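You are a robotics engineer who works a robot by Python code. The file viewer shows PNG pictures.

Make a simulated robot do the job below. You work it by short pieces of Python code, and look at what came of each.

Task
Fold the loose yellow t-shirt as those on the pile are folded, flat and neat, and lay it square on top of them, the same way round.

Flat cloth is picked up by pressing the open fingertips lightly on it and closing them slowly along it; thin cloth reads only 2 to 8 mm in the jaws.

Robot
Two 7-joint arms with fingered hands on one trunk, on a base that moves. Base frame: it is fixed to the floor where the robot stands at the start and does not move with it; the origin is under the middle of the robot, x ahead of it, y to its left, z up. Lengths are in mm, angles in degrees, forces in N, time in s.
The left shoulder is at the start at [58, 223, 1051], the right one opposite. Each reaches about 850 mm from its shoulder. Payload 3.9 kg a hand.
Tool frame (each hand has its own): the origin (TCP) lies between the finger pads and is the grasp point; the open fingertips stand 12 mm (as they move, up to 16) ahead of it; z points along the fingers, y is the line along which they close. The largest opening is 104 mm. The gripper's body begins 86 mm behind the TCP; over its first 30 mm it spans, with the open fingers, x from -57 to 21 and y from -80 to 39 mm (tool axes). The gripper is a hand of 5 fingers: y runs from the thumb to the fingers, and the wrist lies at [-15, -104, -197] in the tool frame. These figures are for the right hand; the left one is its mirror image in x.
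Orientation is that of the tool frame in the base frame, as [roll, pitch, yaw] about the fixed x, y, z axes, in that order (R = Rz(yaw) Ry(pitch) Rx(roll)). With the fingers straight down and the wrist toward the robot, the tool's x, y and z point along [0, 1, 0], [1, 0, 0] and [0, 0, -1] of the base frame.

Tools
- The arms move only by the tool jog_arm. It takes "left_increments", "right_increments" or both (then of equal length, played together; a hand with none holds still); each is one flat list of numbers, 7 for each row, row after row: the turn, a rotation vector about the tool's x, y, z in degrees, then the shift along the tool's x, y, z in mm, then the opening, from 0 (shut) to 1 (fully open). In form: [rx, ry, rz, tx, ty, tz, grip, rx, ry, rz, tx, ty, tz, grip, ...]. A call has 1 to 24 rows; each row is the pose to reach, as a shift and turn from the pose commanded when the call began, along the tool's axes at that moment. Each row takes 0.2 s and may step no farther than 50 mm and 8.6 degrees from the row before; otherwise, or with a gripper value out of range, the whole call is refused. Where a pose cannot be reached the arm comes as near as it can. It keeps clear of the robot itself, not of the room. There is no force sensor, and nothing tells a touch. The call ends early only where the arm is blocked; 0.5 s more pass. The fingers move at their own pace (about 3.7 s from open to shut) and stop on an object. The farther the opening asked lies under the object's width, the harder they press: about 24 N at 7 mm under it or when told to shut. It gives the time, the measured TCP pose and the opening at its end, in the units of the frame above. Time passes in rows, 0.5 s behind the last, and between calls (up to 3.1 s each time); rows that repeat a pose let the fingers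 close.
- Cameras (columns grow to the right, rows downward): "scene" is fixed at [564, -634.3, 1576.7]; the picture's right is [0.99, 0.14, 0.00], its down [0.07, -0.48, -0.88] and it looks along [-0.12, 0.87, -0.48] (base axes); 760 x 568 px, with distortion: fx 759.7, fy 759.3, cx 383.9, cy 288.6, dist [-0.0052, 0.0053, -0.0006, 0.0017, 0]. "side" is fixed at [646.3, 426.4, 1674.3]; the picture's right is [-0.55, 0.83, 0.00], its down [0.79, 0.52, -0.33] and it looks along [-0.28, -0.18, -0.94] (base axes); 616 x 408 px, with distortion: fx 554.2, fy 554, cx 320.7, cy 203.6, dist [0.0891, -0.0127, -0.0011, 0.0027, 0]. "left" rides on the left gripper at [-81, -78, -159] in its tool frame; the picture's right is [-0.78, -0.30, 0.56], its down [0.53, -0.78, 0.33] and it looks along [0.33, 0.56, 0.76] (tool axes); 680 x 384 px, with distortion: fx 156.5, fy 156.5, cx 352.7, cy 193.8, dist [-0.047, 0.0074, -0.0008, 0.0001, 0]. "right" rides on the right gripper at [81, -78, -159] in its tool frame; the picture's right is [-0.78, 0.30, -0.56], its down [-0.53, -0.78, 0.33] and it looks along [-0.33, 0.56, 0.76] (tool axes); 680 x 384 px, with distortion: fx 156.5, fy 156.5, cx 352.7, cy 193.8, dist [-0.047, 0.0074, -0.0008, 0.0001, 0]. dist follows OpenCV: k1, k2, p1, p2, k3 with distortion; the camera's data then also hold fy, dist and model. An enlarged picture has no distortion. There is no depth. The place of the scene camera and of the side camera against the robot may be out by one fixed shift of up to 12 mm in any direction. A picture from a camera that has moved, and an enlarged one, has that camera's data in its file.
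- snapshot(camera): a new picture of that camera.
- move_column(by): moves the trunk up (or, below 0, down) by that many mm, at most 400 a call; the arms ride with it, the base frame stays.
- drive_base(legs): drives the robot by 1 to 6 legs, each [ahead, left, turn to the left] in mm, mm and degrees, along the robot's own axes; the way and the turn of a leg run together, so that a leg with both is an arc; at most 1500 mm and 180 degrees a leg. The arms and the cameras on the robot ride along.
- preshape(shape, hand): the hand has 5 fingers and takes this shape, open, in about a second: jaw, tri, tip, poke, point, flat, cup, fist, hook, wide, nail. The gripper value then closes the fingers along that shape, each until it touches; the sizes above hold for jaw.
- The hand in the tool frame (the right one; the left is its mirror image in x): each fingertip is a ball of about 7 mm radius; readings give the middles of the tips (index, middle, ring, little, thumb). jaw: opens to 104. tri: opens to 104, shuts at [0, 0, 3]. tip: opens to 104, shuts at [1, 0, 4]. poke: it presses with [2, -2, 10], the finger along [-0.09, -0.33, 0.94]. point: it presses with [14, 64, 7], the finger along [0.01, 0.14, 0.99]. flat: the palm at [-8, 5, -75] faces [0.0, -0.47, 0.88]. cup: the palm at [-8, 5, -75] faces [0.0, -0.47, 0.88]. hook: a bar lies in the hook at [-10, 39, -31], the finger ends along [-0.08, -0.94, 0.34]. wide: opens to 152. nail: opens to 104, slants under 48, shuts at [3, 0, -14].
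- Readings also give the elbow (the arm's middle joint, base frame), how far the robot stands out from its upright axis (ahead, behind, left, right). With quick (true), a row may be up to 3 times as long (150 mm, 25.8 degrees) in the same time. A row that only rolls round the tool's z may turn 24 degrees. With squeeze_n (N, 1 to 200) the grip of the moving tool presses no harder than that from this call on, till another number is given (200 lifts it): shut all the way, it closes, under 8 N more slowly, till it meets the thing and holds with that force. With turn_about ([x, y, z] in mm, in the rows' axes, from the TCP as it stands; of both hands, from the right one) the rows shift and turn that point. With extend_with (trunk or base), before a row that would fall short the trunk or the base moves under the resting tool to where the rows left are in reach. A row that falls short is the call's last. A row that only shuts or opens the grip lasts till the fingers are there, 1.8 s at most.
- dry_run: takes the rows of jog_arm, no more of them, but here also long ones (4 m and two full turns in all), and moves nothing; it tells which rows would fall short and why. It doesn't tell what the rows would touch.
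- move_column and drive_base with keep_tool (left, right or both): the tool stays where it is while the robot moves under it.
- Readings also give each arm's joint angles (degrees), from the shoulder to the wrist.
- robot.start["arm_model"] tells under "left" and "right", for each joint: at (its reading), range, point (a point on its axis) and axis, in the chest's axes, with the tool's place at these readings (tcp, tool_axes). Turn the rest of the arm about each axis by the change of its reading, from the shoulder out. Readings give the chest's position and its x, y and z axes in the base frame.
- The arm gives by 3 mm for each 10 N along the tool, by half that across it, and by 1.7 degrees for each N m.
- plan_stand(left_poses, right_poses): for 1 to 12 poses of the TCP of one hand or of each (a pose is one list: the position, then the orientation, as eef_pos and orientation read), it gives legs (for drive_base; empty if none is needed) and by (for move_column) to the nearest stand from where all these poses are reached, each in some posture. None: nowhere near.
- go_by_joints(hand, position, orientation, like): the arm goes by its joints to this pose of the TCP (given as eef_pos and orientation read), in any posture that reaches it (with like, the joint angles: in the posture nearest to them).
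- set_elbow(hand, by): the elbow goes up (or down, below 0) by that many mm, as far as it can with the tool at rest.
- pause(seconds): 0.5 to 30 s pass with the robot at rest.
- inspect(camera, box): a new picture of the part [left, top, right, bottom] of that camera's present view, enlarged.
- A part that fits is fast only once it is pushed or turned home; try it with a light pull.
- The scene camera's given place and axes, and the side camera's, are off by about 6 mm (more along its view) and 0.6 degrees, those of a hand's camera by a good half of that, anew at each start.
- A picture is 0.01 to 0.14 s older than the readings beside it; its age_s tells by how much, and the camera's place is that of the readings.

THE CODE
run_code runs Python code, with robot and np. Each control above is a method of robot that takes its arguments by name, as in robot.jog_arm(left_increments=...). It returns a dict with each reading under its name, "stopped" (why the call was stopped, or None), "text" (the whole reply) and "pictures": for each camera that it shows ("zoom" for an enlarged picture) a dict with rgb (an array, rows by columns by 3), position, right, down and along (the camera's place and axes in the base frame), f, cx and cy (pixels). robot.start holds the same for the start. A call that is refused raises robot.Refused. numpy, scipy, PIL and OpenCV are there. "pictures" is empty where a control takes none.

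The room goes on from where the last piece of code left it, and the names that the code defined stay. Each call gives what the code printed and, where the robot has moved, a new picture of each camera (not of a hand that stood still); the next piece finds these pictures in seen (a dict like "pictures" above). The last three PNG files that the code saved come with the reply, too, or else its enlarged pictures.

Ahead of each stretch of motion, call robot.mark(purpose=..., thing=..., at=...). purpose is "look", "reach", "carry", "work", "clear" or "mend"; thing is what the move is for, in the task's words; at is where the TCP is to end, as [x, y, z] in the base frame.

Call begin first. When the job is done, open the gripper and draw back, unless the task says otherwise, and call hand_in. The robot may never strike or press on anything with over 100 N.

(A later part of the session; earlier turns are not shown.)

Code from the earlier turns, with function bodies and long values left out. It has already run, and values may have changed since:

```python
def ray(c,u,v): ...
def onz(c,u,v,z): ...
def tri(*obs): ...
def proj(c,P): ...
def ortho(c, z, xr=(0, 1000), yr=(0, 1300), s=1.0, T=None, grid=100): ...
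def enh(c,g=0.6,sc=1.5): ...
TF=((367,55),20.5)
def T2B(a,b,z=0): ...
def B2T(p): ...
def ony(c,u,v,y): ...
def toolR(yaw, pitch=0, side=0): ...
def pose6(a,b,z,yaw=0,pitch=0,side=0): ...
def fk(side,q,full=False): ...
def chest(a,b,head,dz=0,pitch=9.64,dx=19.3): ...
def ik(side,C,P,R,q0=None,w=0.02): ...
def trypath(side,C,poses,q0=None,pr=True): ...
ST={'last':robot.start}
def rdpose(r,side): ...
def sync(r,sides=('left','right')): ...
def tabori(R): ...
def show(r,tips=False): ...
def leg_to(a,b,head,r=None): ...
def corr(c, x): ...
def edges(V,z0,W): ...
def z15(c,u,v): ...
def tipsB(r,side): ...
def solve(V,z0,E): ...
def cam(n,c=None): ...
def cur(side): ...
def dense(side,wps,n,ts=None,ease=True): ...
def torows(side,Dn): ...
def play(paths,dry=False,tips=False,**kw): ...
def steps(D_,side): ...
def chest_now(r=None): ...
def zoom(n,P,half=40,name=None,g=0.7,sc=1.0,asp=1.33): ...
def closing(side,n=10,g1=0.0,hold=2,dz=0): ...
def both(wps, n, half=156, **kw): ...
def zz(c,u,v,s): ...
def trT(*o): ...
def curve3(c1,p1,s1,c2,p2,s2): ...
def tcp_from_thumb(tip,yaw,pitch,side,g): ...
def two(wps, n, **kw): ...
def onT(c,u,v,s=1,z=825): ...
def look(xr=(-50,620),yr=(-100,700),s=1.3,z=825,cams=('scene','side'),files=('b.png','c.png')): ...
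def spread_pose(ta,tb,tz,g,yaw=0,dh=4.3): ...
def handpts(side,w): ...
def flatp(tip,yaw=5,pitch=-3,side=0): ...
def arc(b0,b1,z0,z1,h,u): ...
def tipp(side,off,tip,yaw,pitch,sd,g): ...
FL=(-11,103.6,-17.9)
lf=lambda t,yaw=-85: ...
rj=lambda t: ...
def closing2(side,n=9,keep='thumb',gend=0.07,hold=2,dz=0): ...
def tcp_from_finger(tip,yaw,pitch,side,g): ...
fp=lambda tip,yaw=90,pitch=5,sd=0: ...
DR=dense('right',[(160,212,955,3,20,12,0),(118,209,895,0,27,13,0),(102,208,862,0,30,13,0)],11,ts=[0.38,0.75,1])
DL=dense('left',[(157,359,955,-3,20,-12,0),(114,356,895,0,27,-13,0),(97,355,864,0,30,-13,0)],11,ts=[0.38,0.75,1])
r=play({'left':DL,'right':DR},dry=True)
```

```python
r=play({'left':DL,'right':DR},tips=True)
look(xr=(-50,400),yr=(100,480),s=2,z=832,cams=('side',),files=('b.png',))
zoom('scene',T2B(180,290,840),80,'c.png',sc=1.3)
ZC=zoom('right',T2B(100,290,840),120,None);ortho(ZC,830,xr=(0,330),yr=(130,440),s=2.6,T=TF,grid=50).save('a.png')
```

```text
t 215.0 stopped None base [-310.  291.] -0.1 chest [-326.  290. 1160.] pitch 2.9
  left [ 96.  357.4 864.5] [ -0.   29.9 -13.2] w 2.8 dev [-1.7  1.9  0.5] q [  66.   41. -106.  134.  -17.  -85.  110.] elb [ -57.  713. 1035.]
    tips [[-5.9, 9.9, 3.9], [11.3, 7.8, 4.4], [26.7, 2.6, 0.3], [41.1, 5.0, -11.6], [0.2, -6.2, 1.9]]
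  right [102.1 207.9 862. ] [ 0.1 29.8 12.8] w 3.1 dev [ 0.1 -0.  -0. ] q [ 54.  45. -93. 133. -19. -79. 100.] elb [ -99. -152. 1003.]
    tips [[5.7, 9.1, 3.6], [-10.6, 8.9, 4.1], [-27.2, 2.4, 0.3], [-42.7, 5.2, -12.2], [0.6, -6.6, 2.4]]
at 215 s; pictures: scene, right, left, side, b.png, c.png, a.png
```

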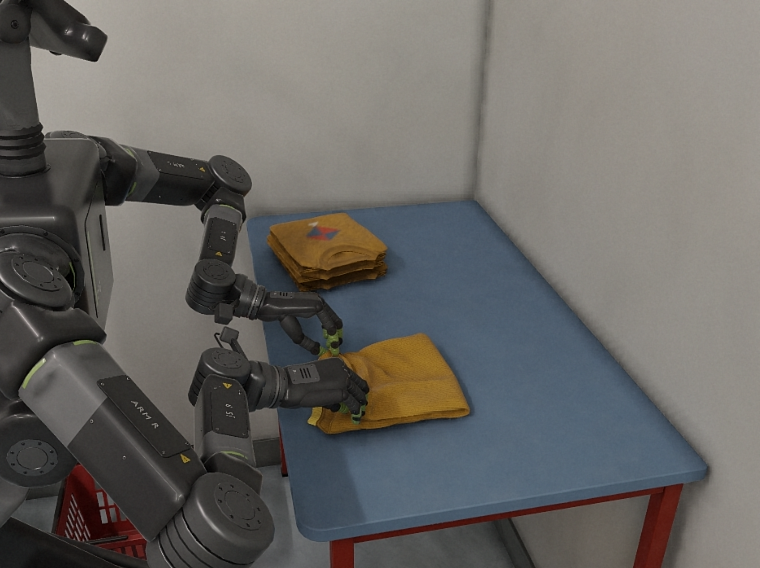

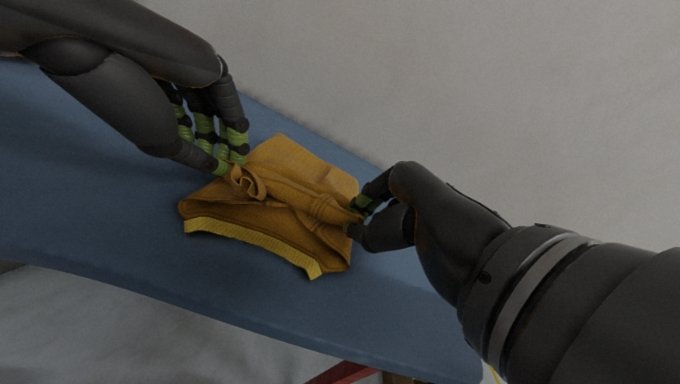

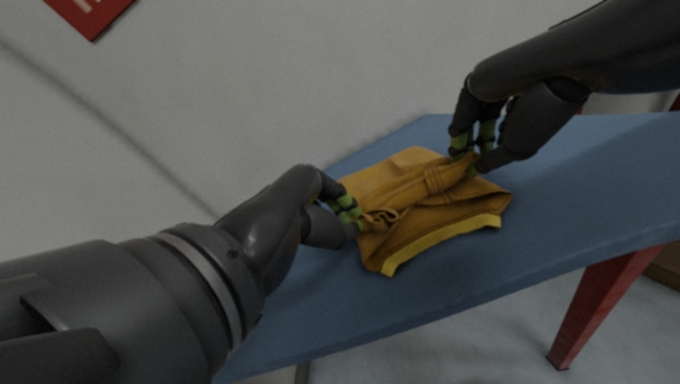

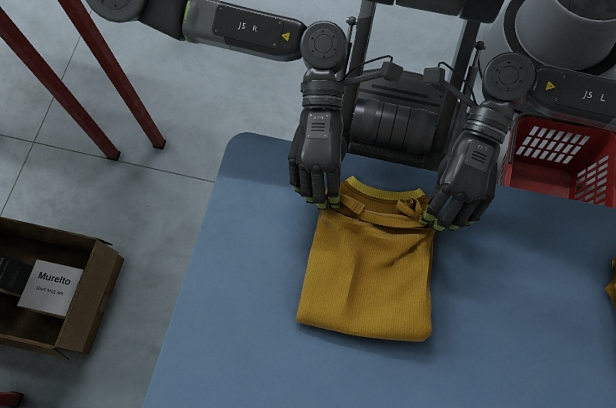

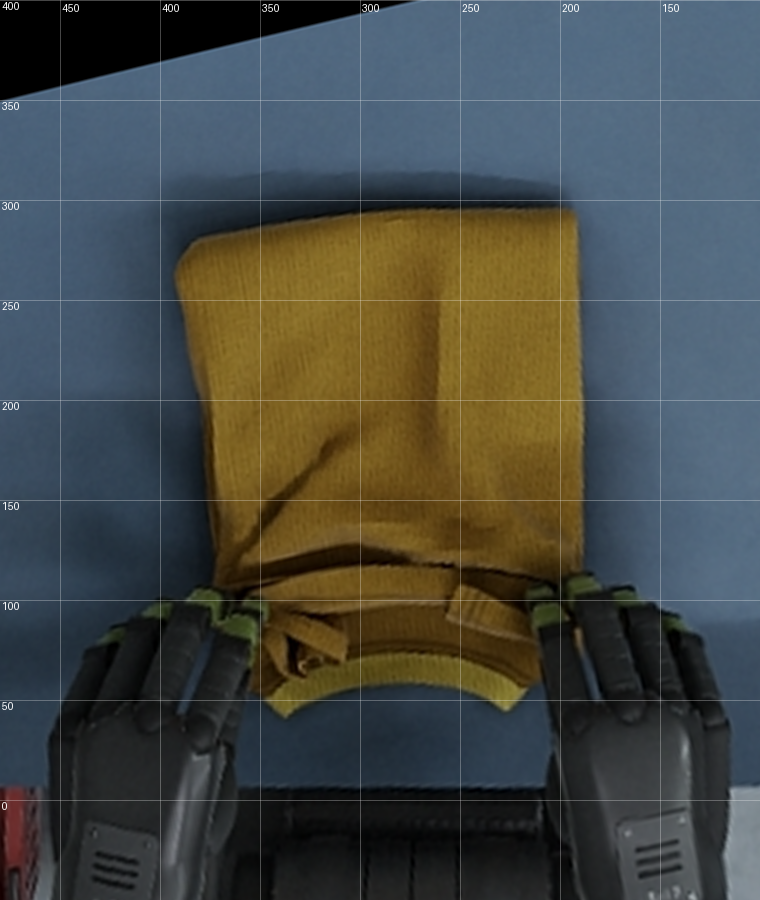

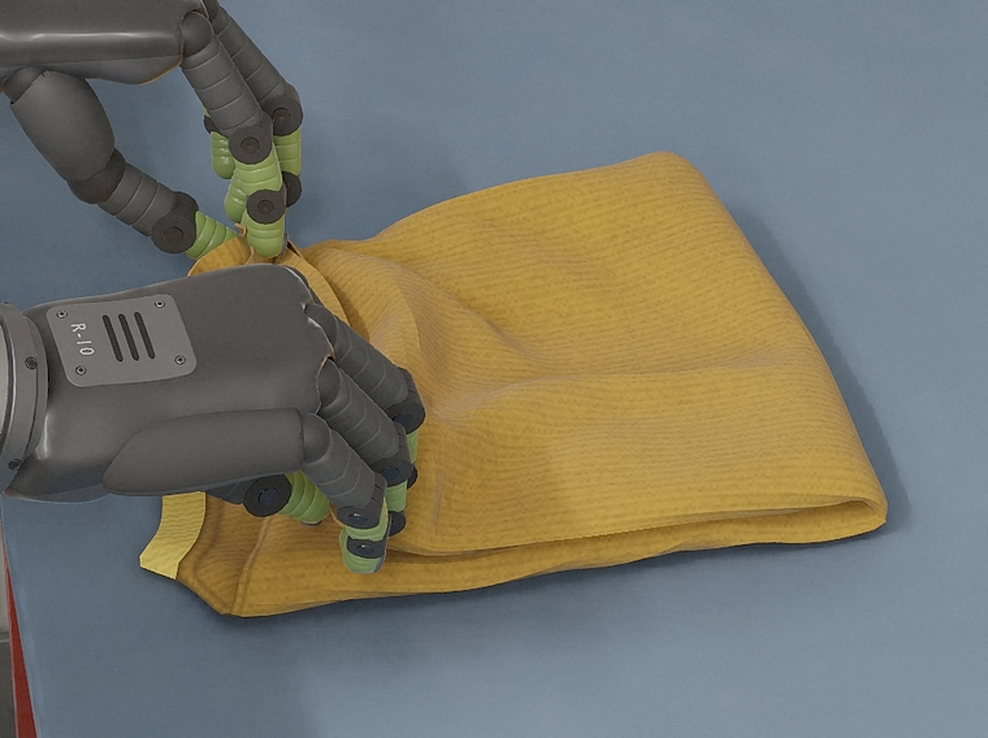

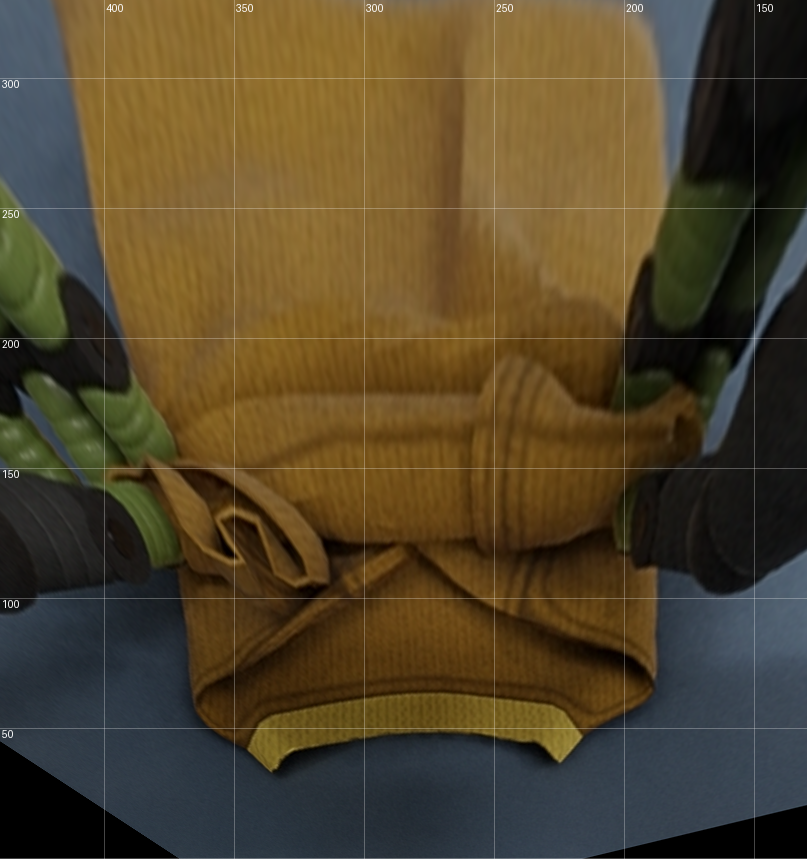

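```python
robot.mark(purpose='work',thing='fold the hem of the yellow t-shirt up to its shoulders',at=[float(x) for x in T2B(78,204,855)])
DR=dense('right',[(78,204,855,0,45,13,0)],6);DL=dense('left',[(84,358,859,0,45,-13,0)],6)
print(handpts('right',DR[-1]))
r=play({'left':DL,'right':DR},dry=True)
if 'every row' in r['text']:
    r=play({'left':DL,'right':DR},tips=True)
    look(xr=(-50,400),yr=(100,480),s=2,z=835,cams=('side',),files=('b.png',))
    zoom('scene',T2B(160,290,840),75,'c.png',sc=1.3)
    zoom('right',T2B(85,290,850),55,'a.png',sc=1.4)
```

```text
{'index': array([ 85., 211., 859.]), 'middle': array([ 88., 194., 856.]), 'ring': array([ 88., 177., 856.]), 'little': array([ 83., 159., 863.]), 'thumb': array([ 75., 205., 848.]), 'midDIP': array([ 89., 191., 876.]), 'litPIP': array([ 75., 149., 885.]), 'midPIP': array([ 79., 185., 905.]), 'thumbIP': array([ 50., 200., 850.]), 'thumbMP': array([ 17., 193., 862.]), 'cam': array([-100.,  247.,  922.]), 'wrist': array([-129.,  145.,  915.])}
every row is in reach
left fingertips at the last pose, as now bent (base frame): [[329.0, 418.0, 864.0], [325.0, 434.0, 860.0], [316.0, 448.0, 857.0], [305.0, 463.0, 864.0], [316.0, 420.0, 853.0]]
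right fingertips at the last pose, as now bent (base frame): [[374.0, 282.0, 859.0], [382.0, 268.0, 856.0], [384.0, 251.0, 852.0], [386.0, 233.0, 859.0], [365.0, 273.0, 848.0]]
t 216.6 stopped None base [-310.  291.] -0.1 chest [-327.  290. 1159.] pitch 2.9
  left [ 82.8 360.  858.9] [ -0.1  45.1 -13.1] w 2.8 dev [-1.8  1.5 -0.1] q [  59.   39. -114.  130.  -44.  -91.  113.] elb [ -70.  705. 1003.]
    tips [[-5.9, 9.9, 3.9], [11.3, 7.8, 4.4], [26.7, 2.6, 0.3], [41.1, 5.0, -11.6], [-1.6, -6.4, 2.1]]
  right [ 78.2 204.5 854.8] [ 0.1 45.2 13.1] w 3.1 dev [-0.   0.5 -0.2] q [  46.   45. -101.  130.  -49.  -82.  107.] elb [-124. -152.  975.]
    tips [[5.7, 9.1, 3.6], [-10.6, 8.9, 4.1], [-27.2, 2.4, 0.3], [-42.7, 5.2, -12.2], [0.6, -6.6, 2.4]]
at 217 s; pictures: scene, right, left, side, b.png, c.png, a.png
```

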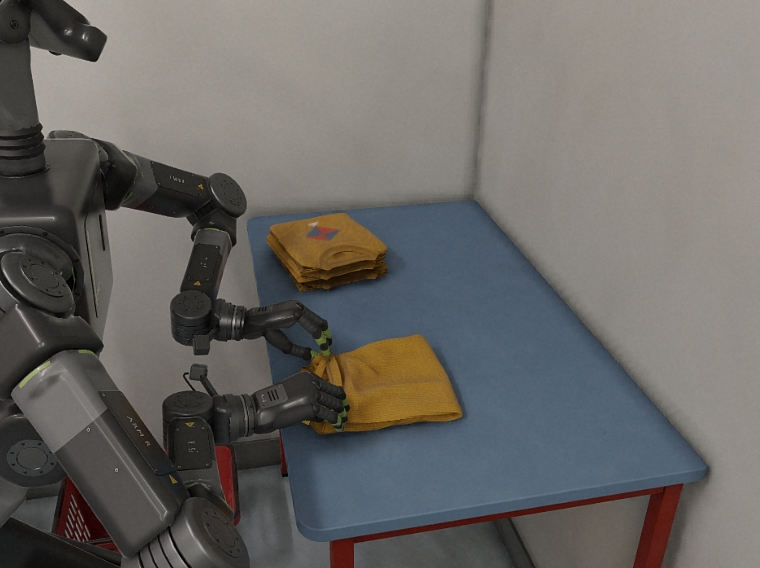

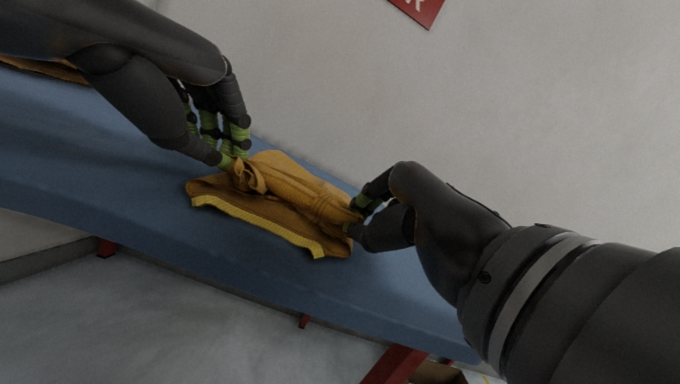

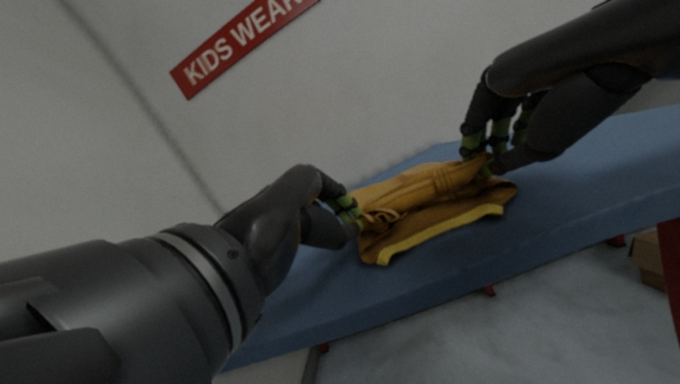

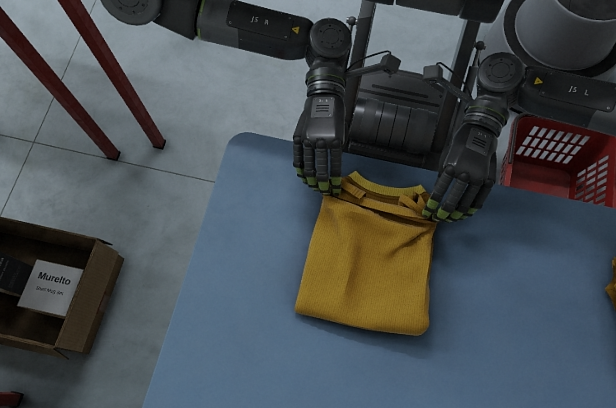

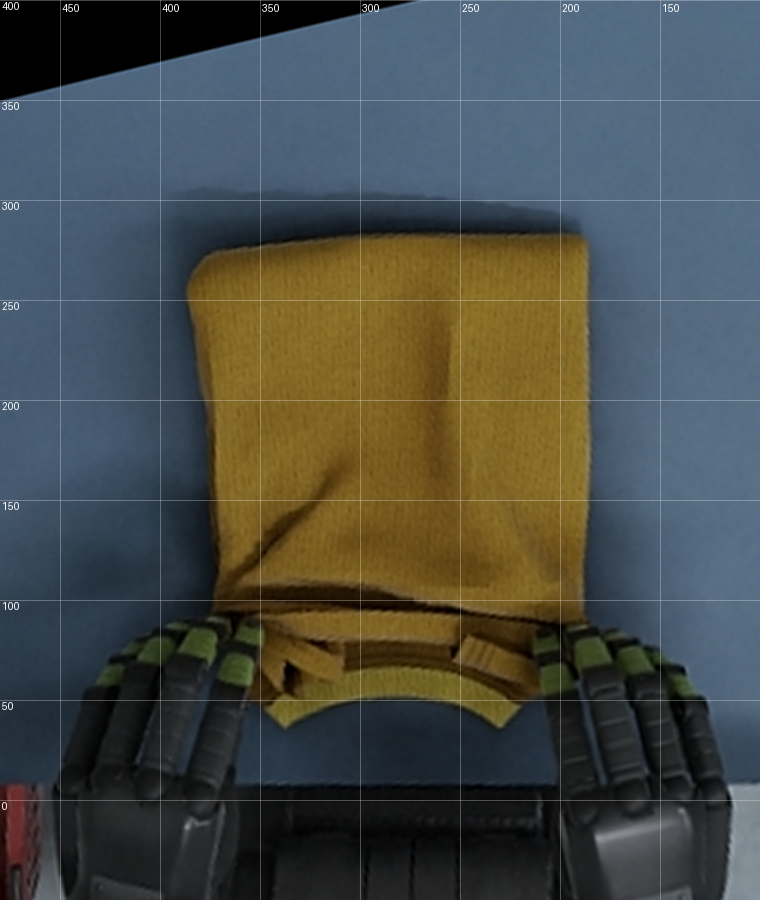

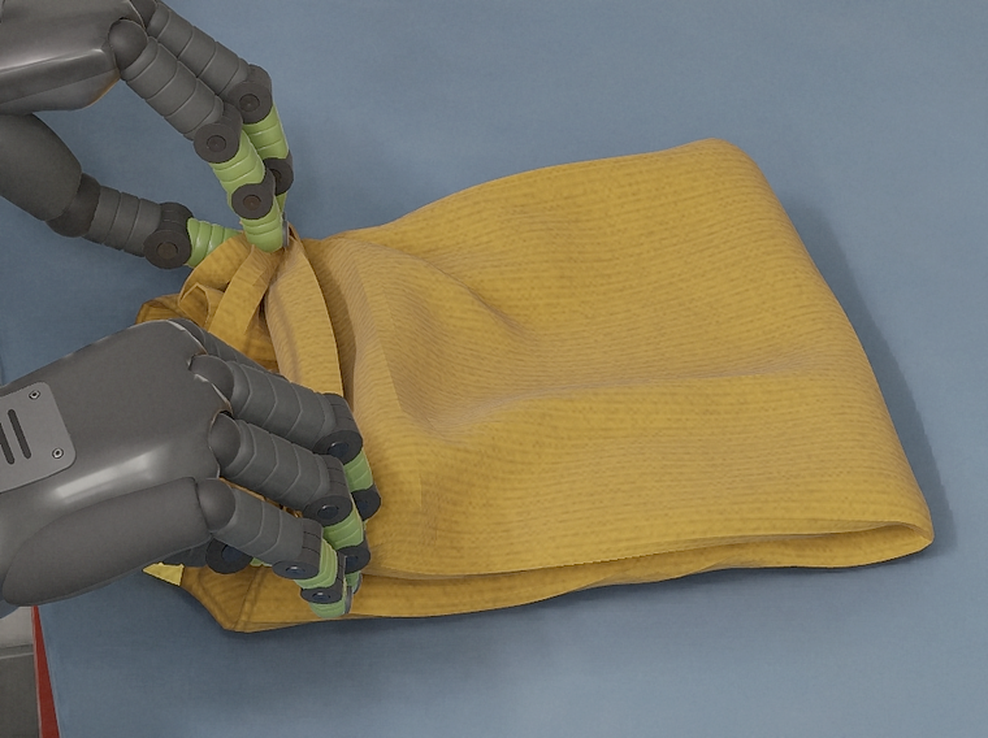

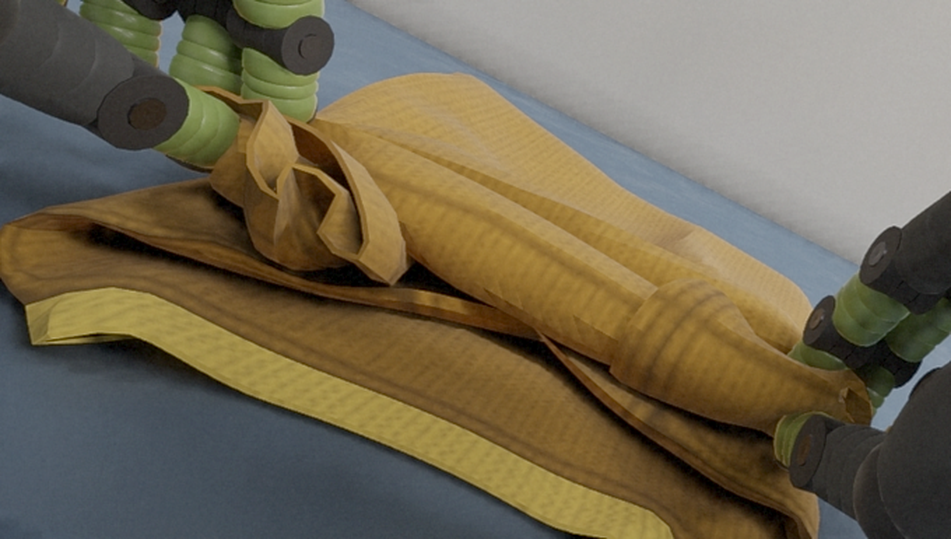

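```python
r=ST['last'];ql=np.array(r['left_joint angles']);qr=np.array(r['right_joint angles']);C=chest_now()
fR=lambda tip,yaw=90,pitch=22,sd=0:tipp('right',FL,tip,yaw,pitch,sd,1.0)
fL=lambda tip,yaw=-80,pitch=22,sd=0:tipp('left',FL,tip,yaw,pitch,sd,1.0)
trypath('right',C,[(45,204,865,0,45,13),(70,200,890,35,32,6),(120,200,900,70,20,0)]+[tuple(np.round(fR(t)[:6])) for t in [(170,360,880),(150,365,845),(35,365,842)]],qr)
trypath('left',C,[(50,358,869,0,45,-13),(110,385,895,-35,32,-6),(200,400,905,-70,20,0)]+[tuple(np.round(fL(t)[:6])) for t in [(255,290,880),(255,290,838)]],ql)
def flatpts(side,w):
    s=1 if side=='right' else -1
    P={'index':(11.5,94,-21),'middle':FL,'ring':(-32.5,96,-22),'little':(-53.5,72.7,-32.6),'thumb':(42,55.5,-46.3),'palm':(-8,5,-75),'cam':(81,-78,-159),'wrist':(-15,-104,-197)}
    R=toolR(*w[3:6]);T=T2B(*w[:3]);return {k:B2T(T+R@(np.array(v)*[s,1,1])).round() for k,v in P.items()}
print(flatpts('right',fR((100,365,842))));print(flatpts('left',fL((255,290,838))))
```

```text
right (45, 204, 865, 0, 45, 13) err 0 0 [  43.   45. -103.  136.  -52.  -86.  104.] elb [-134. -154.  967.] wr [-162.  145.  925.]
right (70, 200, 890, 35, 32, 6) err 0 0 [  72.   63. -106.  136.  -19.  -38.   95.] elb [-136. -219. 1093.] wr [ -67.   61. 1000.]
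right (120, 200, 900, 70, 20, 0) err 0 0 [ 108.   50. -131.  113.  -21.    9.  104.] elb [ -70. -176. 1204.] wr [  77.   39. 1050.]
right (np.float64(159.0), np.float64(271.0), np.float64(825.0), np.float64(90.0), np.float64(22.0), np.float64(0.0)) err 0 0 [  86.   32. -115.   82.  -16.   33.   84.] elb [  -5.  -96. 1115.] wr [174. 100. 969.]
right (np.float64(139.0), np.float64(276.0), np.float64(790.0), np.float64(90.0), np.float64(22.0), np.float64(0.0)) err 0 0 [  81.   32. -114.   83.  -16.   30.   81.] elb [  -9.  -95. 1092.] wr [154. 105. 934.]
right (np.float64(24.0), np.float64(276.0), np.float64(787.0), np.float64(90.0), np.float64(22.0), np.float64(0.0)) err 0 0 [  82.   41. -121.  109.  -20.   11.   80.] elb [ -35. -136. 1099.] wr [ 39. 105. 931.]
left (50, 358, 869, 0, 45, -13) err 0 0 [  57.   39. -116.  135.  -47.  -96.  110.] elb [-77. 701. 994.] wr [-157.  417.  929.]
left (110, 385, 895, -35, 32, -6) err 0 0 [  89.   60. -121.  130.  -24.  -34.  108.] elb [-108.  784. 1136.] wr [ -27.  524. 1005.]
left (200, 400, 905, -70, 20, 0) err 0 0 [ 100.   48. -119.   94.  -24.   24.  105.] elb [ -53.  740. 1178.] wr [ 157.  561. 1055.]
left (np.float64(229.0), np.float64(376.0), np.float64(825.0), np.float64(-80.0), np.float64(22.0), np.float64(0.0)) err 0 0 [  82.   36. -108.   71.  -18.   39.   86.] elb [ -18.  689. 1102.] wr [214. 547. 969.]
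left (np.float64(229.0), np.float64(376.0), np.float64(783.0), np.float64(-80.0), np.float64(22.0), np.float64(0.0)) err 0 0 [  76.   34. -106.   65.  -17.   40.   81.] elb [ -17.  676. 1073.] wr [214. 547. 927.]
{'index': array([ 77., 355., 841.]), 'middle': array([100., 365., 842.]), 'ring': array([121., 356., 843.]), 'little': array([142., 331., 844.]), 'thumb': array([ 47., 310., 850.]), 'palm': array([ 97., 252., 858.]), 'cam': array([  8., 144., 905.]), 'wrist': array([104., 105., 930.])}
{'index': array([231., 296., 837.]), 'middle': array([255., 290., 838.]), 'ring': array([275., 302., 839.]), 'little': array([291., 331., 840.]), 'thumb': array([193., 335., 846.]), 'palm': array([232., 401., 854.]), 'cam': array([126., 492., 901.]), 'wrist': array([214., 546., 926.])}
at 217 s; pictures: none, as the robot has not moved
```

```python
C2=chest(-200,300,60,103,3,-12)
path=[(150,250,920,120,0,0),(265,285,880,178,0,0),(265,285,835,178,0,0),(240,300,1000,165,0,0),(200,450,1135,130,0,0),(188,660,1125,103,0,0),(165,760,1075,103,0,0),(145,840,980,103,-10,0),(135,878,905,103,-20,0)]
print('normal');trypath('right',C2,path,np.array([80,20,-90,100,95,-60,-30.]))
print('flipped');trypath('right',C2,path,np.array([80,20,-90,100,-85,60,150.]))
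C=chest_now();print('sweeps')
for pit,yaw in [(10,60),(0,60),(5,90),(-15,0)]:
    print(pit,yaw)
    trypath('right',C,[(45,204,865,0,45,13),(70,200,890,yaw/2,(45+pit)/2-5,6),(120,200,900,yaw,pit,0)]+[tuple(float(x) for x in np.round(fR(t,yaw,pit)[:6])) for t in [(150,300,845),(35,300,842)]],qr)
```

```text
normal
right (150, 250, 920, 120, 0, 0) err 9 3 [ 81. 136. -98. 144. 120. -55. -69.] elb [ 111.  -98. 1202.] wr [ 233.  164. 1112.]
right (265, 285, 880, 178, 0, 0) err 0 0 [  82.   99.  -96.  113.  121.  -85. -110.] elb [ 276.   21. 1161.] wr [ 370.  296. 1077.]
right (265, 285, 835, 178, 0, 0) err 0 0 [  78.   96. -101.  111.  119.  -78. -114.] elb [ 285.   34. 1157.] wr [ 370.  296. 1032.]
right (240, 300, 1000, 165, 0, 0) err 0 0 [ 90. 104. -79. 121. 131. -93. -85.] elb [ 2.590e+02 -1.000e+00  1.164e+03] wr [ 345.  288. 1197.]
right (200, 450, 1135, 130, 0, 0) err 0 0 [108.  79. -71. 117. 125. -84. -23.] elb [ 323.  119. 1184.] wr [ 279.  380. 1332.]
right (188, 660, 1125, 103, 0, 0) err 0 0 [108.  48. -81.  98.  97. -72.  10.] elb [ 320.  291. 1222.] wr [ 226.  562. 1322.]
right (165, 760, 1075, 103, 0, 0) err 0 0 [103.  32. -85.  81.  92. -65.   8.] elb [ 287.  377. 1208.] wr [ 203.  662. 1272.]
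right (145, 840, 980, 103, -10, 0) err 0 0 [ 96.  10. -88.  49.  92. -67.  -4.] elb [ 202.  475. 1173.] wr [ 175.  776. 1192.]
right (135, 878, 905, 103, -20, 0) err 12 4 [ 90. -13. -87.   7.  92. -68. -23.] elb [  82.  530. 1141.] wr [ 150.  825. 1125.]
flipped
right (150, 250, 920, 120, 0, 0) err 9 3 [  90.  137. -101.  144.  -64.   61.  115.] elb [ 102. -104. 1165.] wr [ 233.  164. 1112.]
right (265, 285, 880, 178, 0, 0) err 0 0 [  90.   99. -103.  113.  -60.   86.   71.] elb [ 275.   19. 1154.] wr [ 370.  296. 1077.]
right (265, 285, 835, 178, 0, 0) err 0 0 [  87.   96. -108.  111.  -62.   79.   67.] elb [ 284.   32. 1153.] wr [ 370.  296. 1032.]
right (240, 300, 1000, 165, 0, 0) err 0 0 [ 98. 103. -86. 121. -50.  95.  97.] elb [ 260.   -0. 1153.] wr [ 345.  287. 1197.]
right (200, 450, 1135, 130, 0, 0) err 0 0 [114.  79. -78. 117. -54.  83. 156.] elb [ 321.  115. 1190.] wr [ 279.  380. 1332.]
right (188, 660, 1125, 103, 0, 0) err 0 0 [ 148.   36. -140.   98.  -44.   41.  172.] elb [ 251.  264. 1373.] wr [ 226.  562. 1322.]
right (165, 760, 1075, 103, 0, 0) err 0 0 [ 133.   22. -136.   81.  -42.   37.  171.] elb [ 227.  368. 1345.] wr [ 203.  662. 1272.]
right (145, 840, 980, 103, -10, 0) err 0 0 [ 113.    3. -134.   49.  -39.   49.  165.] elb [ 169.  480. 1255.] wr [ 175.  776. 1192.]
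right (135, 878, 905, 103, -20, 0) err 12 4 [  92.  -14. -133.    7.  -41.   65.  155.] elb [  82.  530. 1141.] wr [ 150.  825. 1125.]
sweeps
10 60
right (45, 204, 865, 0, 45, 13) err 0 0 [  43.   45. -103.  136.  -52.  -86.  104.] elb [-134. -154.  967.] wr [-162.  145.  925.]
right (70, 200, 890, 30.0, 22.5, 6) err 0 0 [  76.   59. -104.  138.    3.  -48.   84.] elb [-112. -207. 1100.] wr [ -60.   84. 1030.]
right (120, 200, 900, 60, 10, 0) err 0 0 [  90.   53. -102.  117.   74.  -31.   10.] elb [ -77. -186. 1142.] wr [  64.   74. 1076.]
right (91.0, 220.0, 809.0, 60.0, 10.0, 0.0) err 0 0 [ 72.  50. -99. 116.  50. -29.  21.] elb [ -78. -173. 1073.] wr [ 35.  94. 985.]
right (-24.0, 220.0, 806.0, 60.0, 10.0, 0.0) err 0 0 [ 56.  57. -94. 136.  25. -40.  37.] elb [-133. -199. 1039.] wr [-80.  94. 982.]
0 60
right (45, 204, 865, 0, 45, 13) err 0 0 [  43.   45. -103.  136.  -52.  -86.  104.] elb [-134. -154.  967.] wr [-162.  145.  925.]
right (70, 200, 890, 30.0, 17.5, 6) err 0 0 [  79.   58. -103.  138.   14.  -50.   79.] elb [-103. -202. 1106.] wr [ -49.   90. 1044.]
right (120, 200, 900, 60, 0, 0) err 0 0 [ 87.  48. -94. 114.  77. -48.   9.] elb [ -56. -166. 1130.] wr [  81.  102. 1097.]
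right (89.0, 216.0, 827.0, 60.0, 0.0, 0.0) err 0 0 [ 76.  46. -96. 116.  61. -43.  18.] elb [ -58. -158. 1087.] wr [  50.  118. 1024.]
right (-26.0, 216.0, 824.0, 60.0, 0.0, 0.0) err 0 0 [ 66.  52. -95. 138.  39. -53.  35.] elb [ -95. -181. 1058.] wr [ -65.  118. 1021.]
5 90
right (45, 204, 865, 0, 45, 13) err 0 0 [  43.   45. -103.  136.  -52.  -86.  104.] elb [-134. -154.  967.] wr [-162.  145.  925.]
right (70, 200, 890, 45.0, 20.0, 6) err 0 0 [ 106.   55. -134.  132.   -2.  -25.   96.] elb [ -89. -195. 1190.] wr [ -21.   58. 1037.]
right (120, 200, 900, 90, 5, 0) err 0 0 [ 120.   32. -142.  102.  -12.   29.   95.] elb [ -27. -100. 1271.] wr [ 135.   79. 1087.]
right (139.0, 198.0, 818.0, 90.0, 5.0, 0.0) err 0 0 [ 105.   30. -139.   92.  -13.   27.   88.] elb [  -2.  -90. 1205.] wr [ 154.   77. 1005.]
right (24.0, 198.0, 815.0, 90.0, 5.0, 0.0) err 0 0 [ 111.   35. -147.  117.  -17.    8.   90.] elb [ -24. -117. 1227.] wr [  39.   77. 1002.]
-15 0
right (45, 204, 865, 0, 45, 13) err 0 0 [  43.   45. -103.  136.  -52.  -86.  104.] elb [-134. -154.  967.] wr [-162.  145.  925.]
right (70, 200, 890, 0.0, 10.0, 6) err 0 0 [ 60.  41. -80. 139.  17. -94.  89.] elb [ -67. -135. 1020.] wr [ -67.  164. 1063.]
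right (120, 200, 900, 0, -15, 0) err 0 0 [ 68.  32. -69. 113.  52. -98.  71.] elb [ -24.  -94. 1045.] wr [  70.  185. 1118.]
right (45.0, 311.0, 855.0, 0.0, -15.0, 0.0) err 0 0 [  63.   14.  -77.  114.   42. -105.   87.] elb [-6.000e+00  1.000e+00  1.002e+03] wr [  -5.  296. 1073.]
right (-70.0, 311.0, 852.0, 0.0, -15.0, 0.0) err 0 0 [  62.   10.  -88.  131.   42. -115.  108.] elb [ -7.  26. 992.] wr [-120.  296. 1070.]
at 217 s; pictures: none, as the robot has not moved
```

```python
def mirror(w,b0=282): return [w[0],2*b0-w[1],w[2],-w[3],w[4],-w[5],w[6]]
IDX=(6,59.5,3.7)
iR=lambda tip,yaw=40,pitch=-5,sd=0:tipp('right',IDX,tip,yaw,pitch,sd,1.0)
iL=lambda tip,yaw=-40,pitch=-5,sd=0:tipp('left',IDX,tip,yaw,pitch,sd,1.0)
R0=cur('right');L0=cur('left')
tR=handpts('right',np.r_[R0[:6],0.03])['thumb'];tL=handpts('left',np.r_[L0[:6],0.03])['thumb'];print(tR,tL)
WR=[tcp_from_thumb(tR,0,45,13,0.2),tcp_from_thumb(tR+[-24,-3,0],0,42,13,0.24),tcp_from_thumb(tR+[-34,-6,22],6,32,11,0.4),(70,208,905,24,12,5,0.8),iR((128,268,885))]
WL=[tcp_from_thumb(tL,0,45,-13,0.2),tcp_from_thumb(tL+[-22,8,1],0,42,-13,0.24),tcp_from_thumb(tL+[-32,12,24],-6,32,-11,0.4),(72,358,907,-24,12,-5,0.8),iL((128,296,885))]
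print(np.round(WR,1),np.round(WL,1))
ts=[3,6,9,14,19]
DL=dense('left',WL,19,ts=ts,ease=False);DR=dense('right',WR,19,ts=ts,ease=False);DL[:,6]=np.maximum(DL[:,6],0.17);DR[:,6]=np.maximum(DR[:,6],0.17)
print(steps(DL,'left'),steps(DR,'right'))
r=play({'left':DL,'right':DR},dry=True)
print(handpts('right',DR[-1]));print(handpts('left',DL[-1]))
```

```text
[ 74. 205. 847.] [ 80. 357. 851.]
[[ 8.460e+01  2.043e+02  8.617e+02  0.000e+00  4.500e+01  1.300e+01
   2.000e-01]
 [ 6.290e+01  2.013e+02  8.625e+02  0.000e+00  4.200e+01  1.300e+01
   2.000e-01]
 [ 6.240e+01  2.008e+02  8.865e+02  6.000e+00  3.200e+01  1.100e+01
   4.000e-01]
 [ 7.000e+01  2.080e+02  9.050e+02  2.400e+01  1.200e+01  5.000e+00
   8.000e-01]
 [ 8.670e+01  2.255e+02  8.939e+02  4.000e+01 -5.000e+00  0.000e+00
   1.000e+00]] [[ 9.060e+01  3.577e+02  8.657e+02  0.000e+00  4.500e+01 -1.300e+01
   2.000e-01]
 [ 7.090e+01  3.657e+02  8.675e+02  0.000e+00  4.200e+01 -1.300e+01
   2.000e-01]
 [ 7.040e+01  3.672e+02  8.925e+02 -6.000e+00  3.200e+01 -1.100e+01
   4.000e-01]
 [ 7.200e+01  3.580e+02  9.070e+02 -2.400e+01  1.200e+01 -5.000e+00
   8.000e-01]
 [ 8.670e+01  3.385e+02  8.939e+02 -4.000e+01 -5.000e+00  0.000e+00
   1.000e+00]]
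(np.float64(10.8), np.float64(5.5)) (np.float64(10.5), np.float64(5.5))
every row is in reach
left fingertips at the last pose, as now bent (base frame): [[335.0, 395.0, 889.0], [339.0, 412.0, 889.0], [340.0, 428.0, 894.0], [348.0, 441.0, 906.0], [322.0, 405.0, 892.0]]
right fingertips at the last pose, as now bent (base frame): [[369.0, 307.0, 889.0], [383.0, 299.0, 889.0], [394.0, 286.0, 893.0], [409.0, 281.0, 905.0], [366.0, 291.0, 892.0]]
{'index': array([128., 268., 885.]), 'middle': array([139., 255., 885.]), 'ring': array([150., 242., 889.]), 'little': array([162., 233., 900.]), 'thumb': array([ 41., 187., 896.]), 'midDIP': array([151., 265., 897.]), 'litPIP': array([174., 236., 923.]), 'midPIP': array([148., 263., 926.]), 'thumbIP': array([ 42., 188., 916.]), 'thumbMP': array([ 49., 194., 948.]), 'cam': array([ -14.,  247., 1059.]), 'wrist': array([  30.,  158., 1099.])}
{'index': array([128., 296., 885.]), 'middle': array([139., 309., 885.]), 'ring': array([150., 322., 889.]), 'little': array([162., 331., 900.]), 'thumb': array([ 41., 377., 896.]), 'midDIP': array([151., 299., 897.]), 'litPIP': array([174., 328., 923.]), 'midPIP': array([148., 301., 926.]), 'thumbIP': array([ 42., 376., 916.]), 'thumbMP': array([ 49., 370., 948.]), 'cam': array([ -14.,  317., 1059.]), 'wrist': array([  30.,  406., 1099.])}
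at 217 s; pictures: scene, side
```

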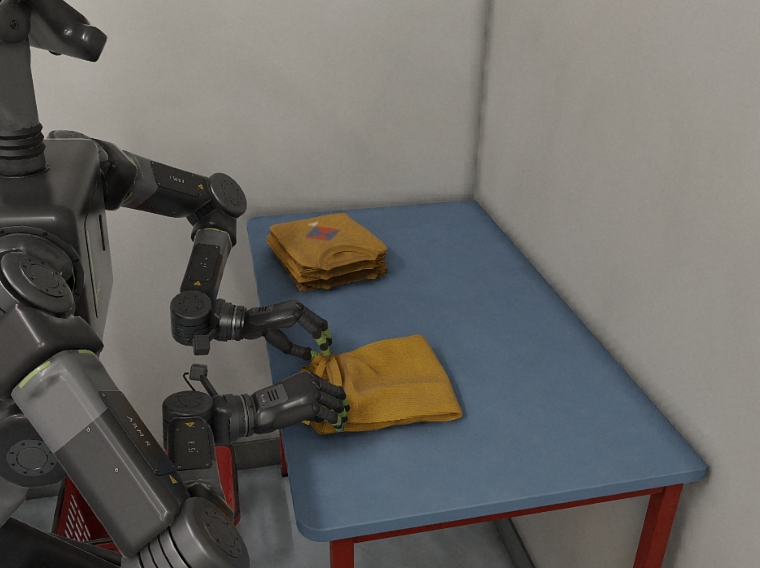

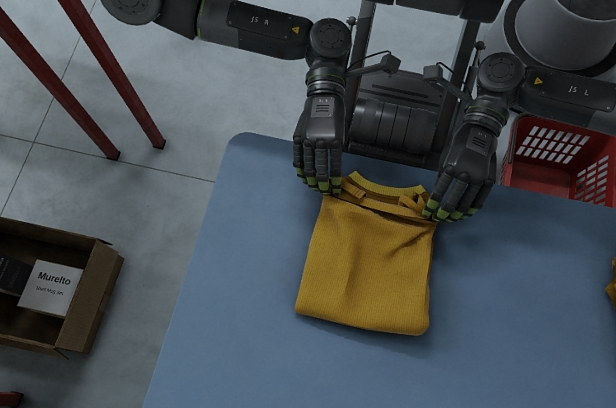

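```python
robot.mark(purpose='clear',thing='hem of the yellow t-shirt',at=[float(x) for x in T2B(87,225,894)])
r=play({'left':DL,'right':DR},tips=True)
ZS=zoom('scene',T2B(110,285,845),45,'c.png',sc=1.3)
ZR=zoom('right',T2B(85,285,845),65,'a.png',sc=1.4);ZL=zoom('left',T2B(85,285,845),65,'b.png',sc=1.4)
```

```text
t 221.6 stopped None base [-310.  291.] -0.1 chest [-326.  290. 1160.] pitch 3.0
  left [ 85.9 340.2 894.3] [-40.1  -4.8  -0.1] w 99.1 dev [-1.4  1.3  0.4] q [ 101.   37. -110.  123.   58.  -53.   59.] elb [ -15.  695. 1188.]
    tips [[-7.3, 57.3, 2.9], [11.6, 59.0, 3.5], [27.6, 60.0, 0.6], [42.9, 53.8, -18.6], [-0.4, -60.6, 1.5]]
  right [ 87.1 226.  894.7] [39.9 -5.  -0.1] w 98.0 dev [0.2 0.6 0.8] q [ 87.  42. -94. 124.  58. -63.  49.] elb [ -32. -137. 1128.]
    tips [[6.0, 56.3, 3.9], [-11.0, 59.6, 4.0], [-28.0, 59.0, 0.4], [-42.7, 56.2, -18.7], [0.0, -58.4, 1.5]]
at 222 s; pictures: scene, right, left, side, c.png, a.png, b.png
```

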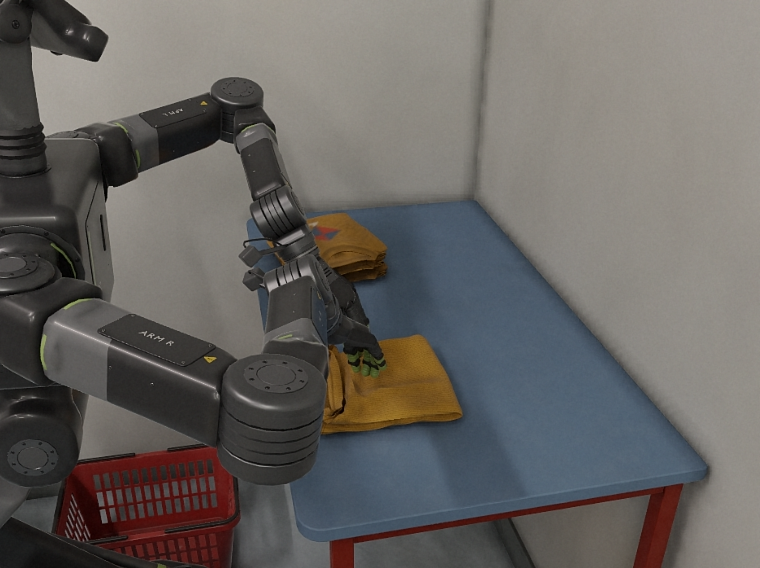

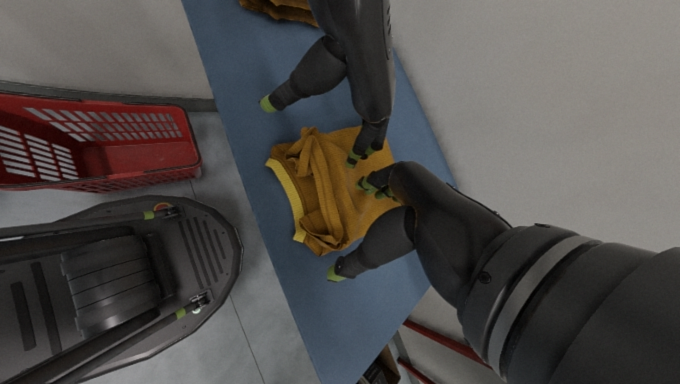

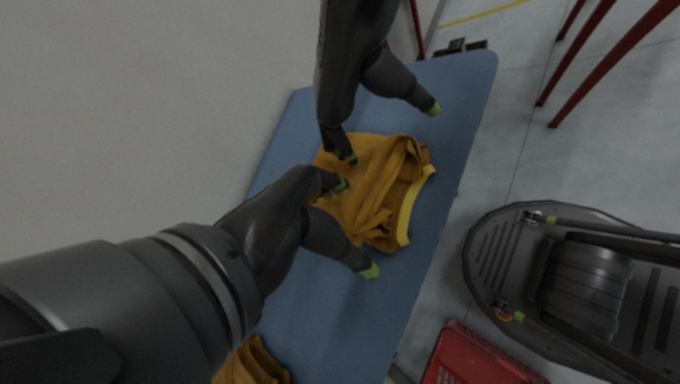

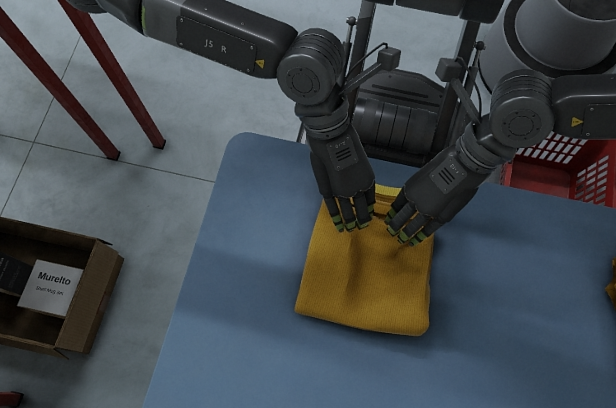

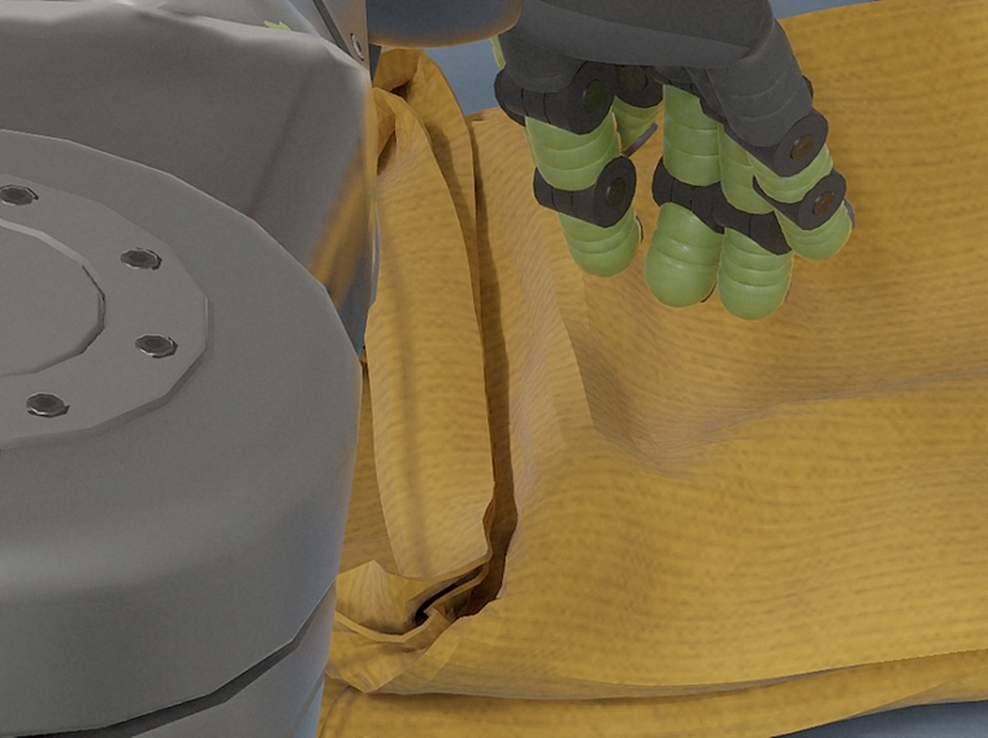

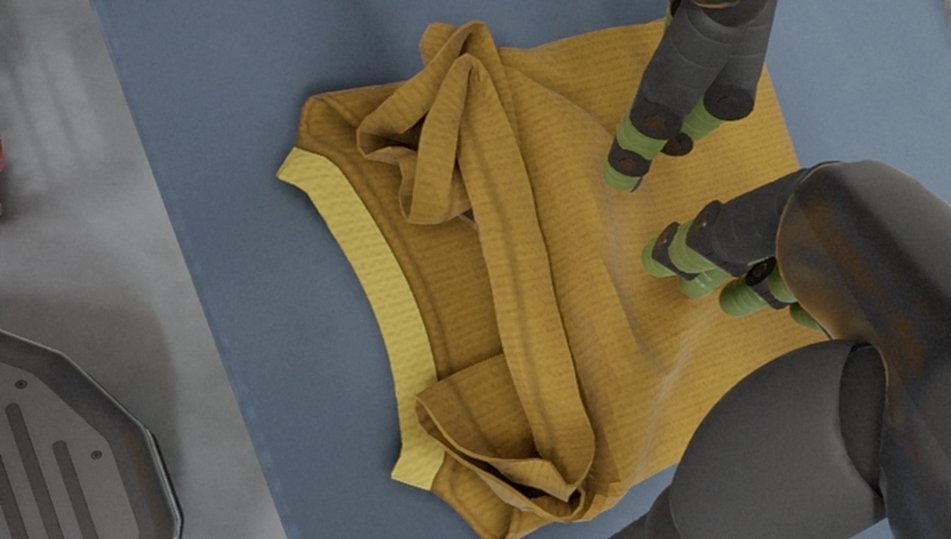

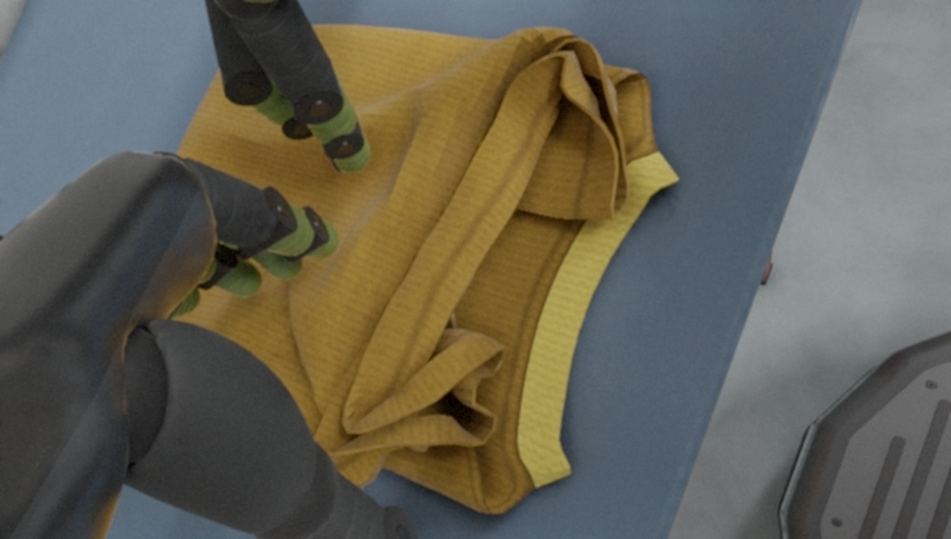

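```python
for nm,(p,q) in {'Linner':((468,57),(345,430)),'Rinner':((567,498),(567,55)),'Rflaptip':((418,398),(622,205)),'collarL':((277,175),(570,472)),'collarR':((391,476),(678,180)),'scrolltip':((408,218),(502,345)),'scroll2':((358,135),(492,425))}.items():
    print(nm,trT(zz(ZR,*p,1.4),zz(ZL,*q,1.4)))
def ray_hit(c1,pts1,s1,c2,pts2,s2):
    # for each point of curve 1 find the best matching point along polyline 2
    pts2=np.array(pts2,float);t=np.linspace(0,len(pts2)-1,200);Q=np.c_[np.interp(t,range(len(pts2)),pts2[:,0]),np.interp(t,range(len(pts2)),pts2[:,1])]
    for p in pts1:
        best=min(((trT(zz(c1,*p,s1),zz(c2,*q,s2))) for q in Q),key=lambda x:sum(x[1]));print('  ',p,best)
print('band edge');ray_hit(ZR,[(520,190),(548,270),(565,340),(585,410)],1.4,ZS,[(405,98),(440,160),(465,240),(482,350),(493,480),(490,550)],1.3)
print('ridge');ray_hit(ZR,[(600,220),(615,290),(640,350)],1.4,ZS,[(520,140),(555,260),(580,370),(595,430),(640,470)],1.3)
print('band crease');ray_hit(ZR,[(475,215),(495,300),(515,380)],1.4,ZS,[(378,180),(372,300),(380,450),(390,560)],1.3)
```

```text
Linner (array([ 96.5, 355.4, 870.3]), [0.8, 0.8])
Rinner (array([ 77.1, 200.6, 855.5]), [1.3, 1.3])
Rflaptip (array([ 42.5, 250.7, 852.3]), [2.5, 2.5])
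collarL (array([ 32.3, 339.3, 830.4]), [1.4, 1.4])
collarR (array([ 33.1, 229.9, 827.8]), [1.5, 1.5])
scrolltip (array([ 61.2, 308. , 854.3]), [1.0, 1.0])
scroll2 (array([ 50.6, 333.1, 867.4]), [1.5, 1.5])
band edge
   (520, 190) (array([108.2, 310.8, 851.5]), [0.1, 0.1])
   (548, 270) (array([105.2, 277.6, 854. ]), [0.0, 0.0])
   (565, 340) (array([102. , 251. , 852.5]), [0.1, 0.1])
   (585, 410) (array([ 97.6, 224.8, 854.9]), [0.0, 0.0])
ridge
   (600, 220) (array([119.8, 286.2, 876.4]), [0.0, 0.0])
   (615, 290) (array([120.4, 261.2, 868. ]), [0.0, 0.0])
   (640, 350) (array([118.8, 237.4, 870.9]), [0.0, 0.0])
band crease
   (475, 215) (array([ 87.6, 305.4, 850. ]), [0.0, 0.0])
   (495, 300) (array([ 83.5, 273.6, 848.5]), [0.0, 0.0])
   (515, 380) (array([ 80.3, 244.2, 846.6]), [0.0, 0.0])
at 222 s; pictures: none, as the robot has not moved
```

```python
robot.mark(purpose='work',thing='smooth out the curled hem of the yellow t-shirt',at=[float(x) for x in T2B(-15,226,850)])
WR=[iR((106,258,876),26,-5,6),iR((109,257,858),25,-5,6),iR((112,257,843),25,-5,6)]
WL=[iL((110,306,878),-26,-5,-6),iL((113,307,860),-25,-5,-6),iL((117,307,844),-25,-5,-6)]
DL=dense('left',WL,8,ts=[4,6,8],ease=False);DR=dense('right',WR,8,ts=[4,6,8],ease=False);print(steps(DL,'left'),steps(DR,'right'))
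print(handpts('right',DR[-1]));print(handpts('left',DL[-1]))
r=play({'left':DL,'right':DR},dry=True)
if 'every row' in r['text']:
    r=play({'left':DL,'right':DR},tips=False)
    ZS=zoom('scene',T2B(110,285,845),45,'c.png',sc=1.3)
    ZR=zoom('right',T2B(85,285,845),70,'a.png',sc=1.4);ZL=zoom('left',T2B(85,285,845),70,'b.png',sc=1.4)
```

```text
(np.float64(11.0), np.float64(5.8)) (np.float64(12.6), np.float64(5.8))
{'index': array([112., 257., 843.]), 'middle': array([119., 242., 841.]), 'ring': array([126., 226., 843.]), 'little': array([136., 213., 853.]), 'thumb': array([  7., 201., 853.]), 'midDIP': array([134., 247., 853.]), 'litPIP': array([150., 211., 875.]), 'midPIP': array([132., 243., 882.]), 'thumbIP': array([  9., 200., 873.]), 'thumbMP': array([ 19., 201., 905.]), 'cam': array([ -23.,  258., 1024.]), 'wrist': array([  -2.,  157., 1054.])}
{'index': array([117., 307., 844.]), 'middle': array([124., 322., 842.]), 'ring': array([131., 338., 844.]), 'little': array([141., 351., 854.]), 'thumb': array([ 12., 363., 854.]), 'midDIP': array([139., 317., 854.]), 'litPIP': array([155., 353., 876.]), 'midPIP': array([137., 321., 883.]), 'thumbIP': array([ 14., 364., 874.]), 'thumbMP': array([ 24., 363., 906.]), 'cam': array([ -18.,  306., 1025.]), 'wrist': array([   3.,  407., 1055.])}
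every row is in reach
left fingertips at the last pose, as now bent (base frame): [[365.0, 385.0, 845.0], [368.0, 402.0, 842.0], [371.0, 419.0, 843.0], [368.0, 436.0, 861.0], [250.0, 401.0, 856.0]]
right fingertips at the last pose, as now bent (base frame): [[379.0, 333.0, 843.0], [393.0, 323.0, 841.0], [406.0, 311.0, 842.0], [418.0, 299.0, 860.0], [304.0, 247.0, 854.0]]
t 223.6 stopped None base [-310.  291.] -0.1 chest [-326.  290. 1160.] pitch 2.9
  left [ 66.1 339.6 851.9] [-25.3  -4.9  -6. ] w 99.1 dev [-0.7  1.7 -0.3] q [  92.   38. -110.  126.   44.  -58.   81.] elb [ -16.  698. 1145.]
  right [ 62.  227.1 851.2] [25.3 -4.9  6. ] w 98.0 dev [ 0.5  1.  -0. ] q [ 78.  43. -96. 127.  44. -65.  71.] elb [ -42. -141. 1092.]
at 224 s; pictures: scene, right, left, side, c.png, a.png, b.png
```

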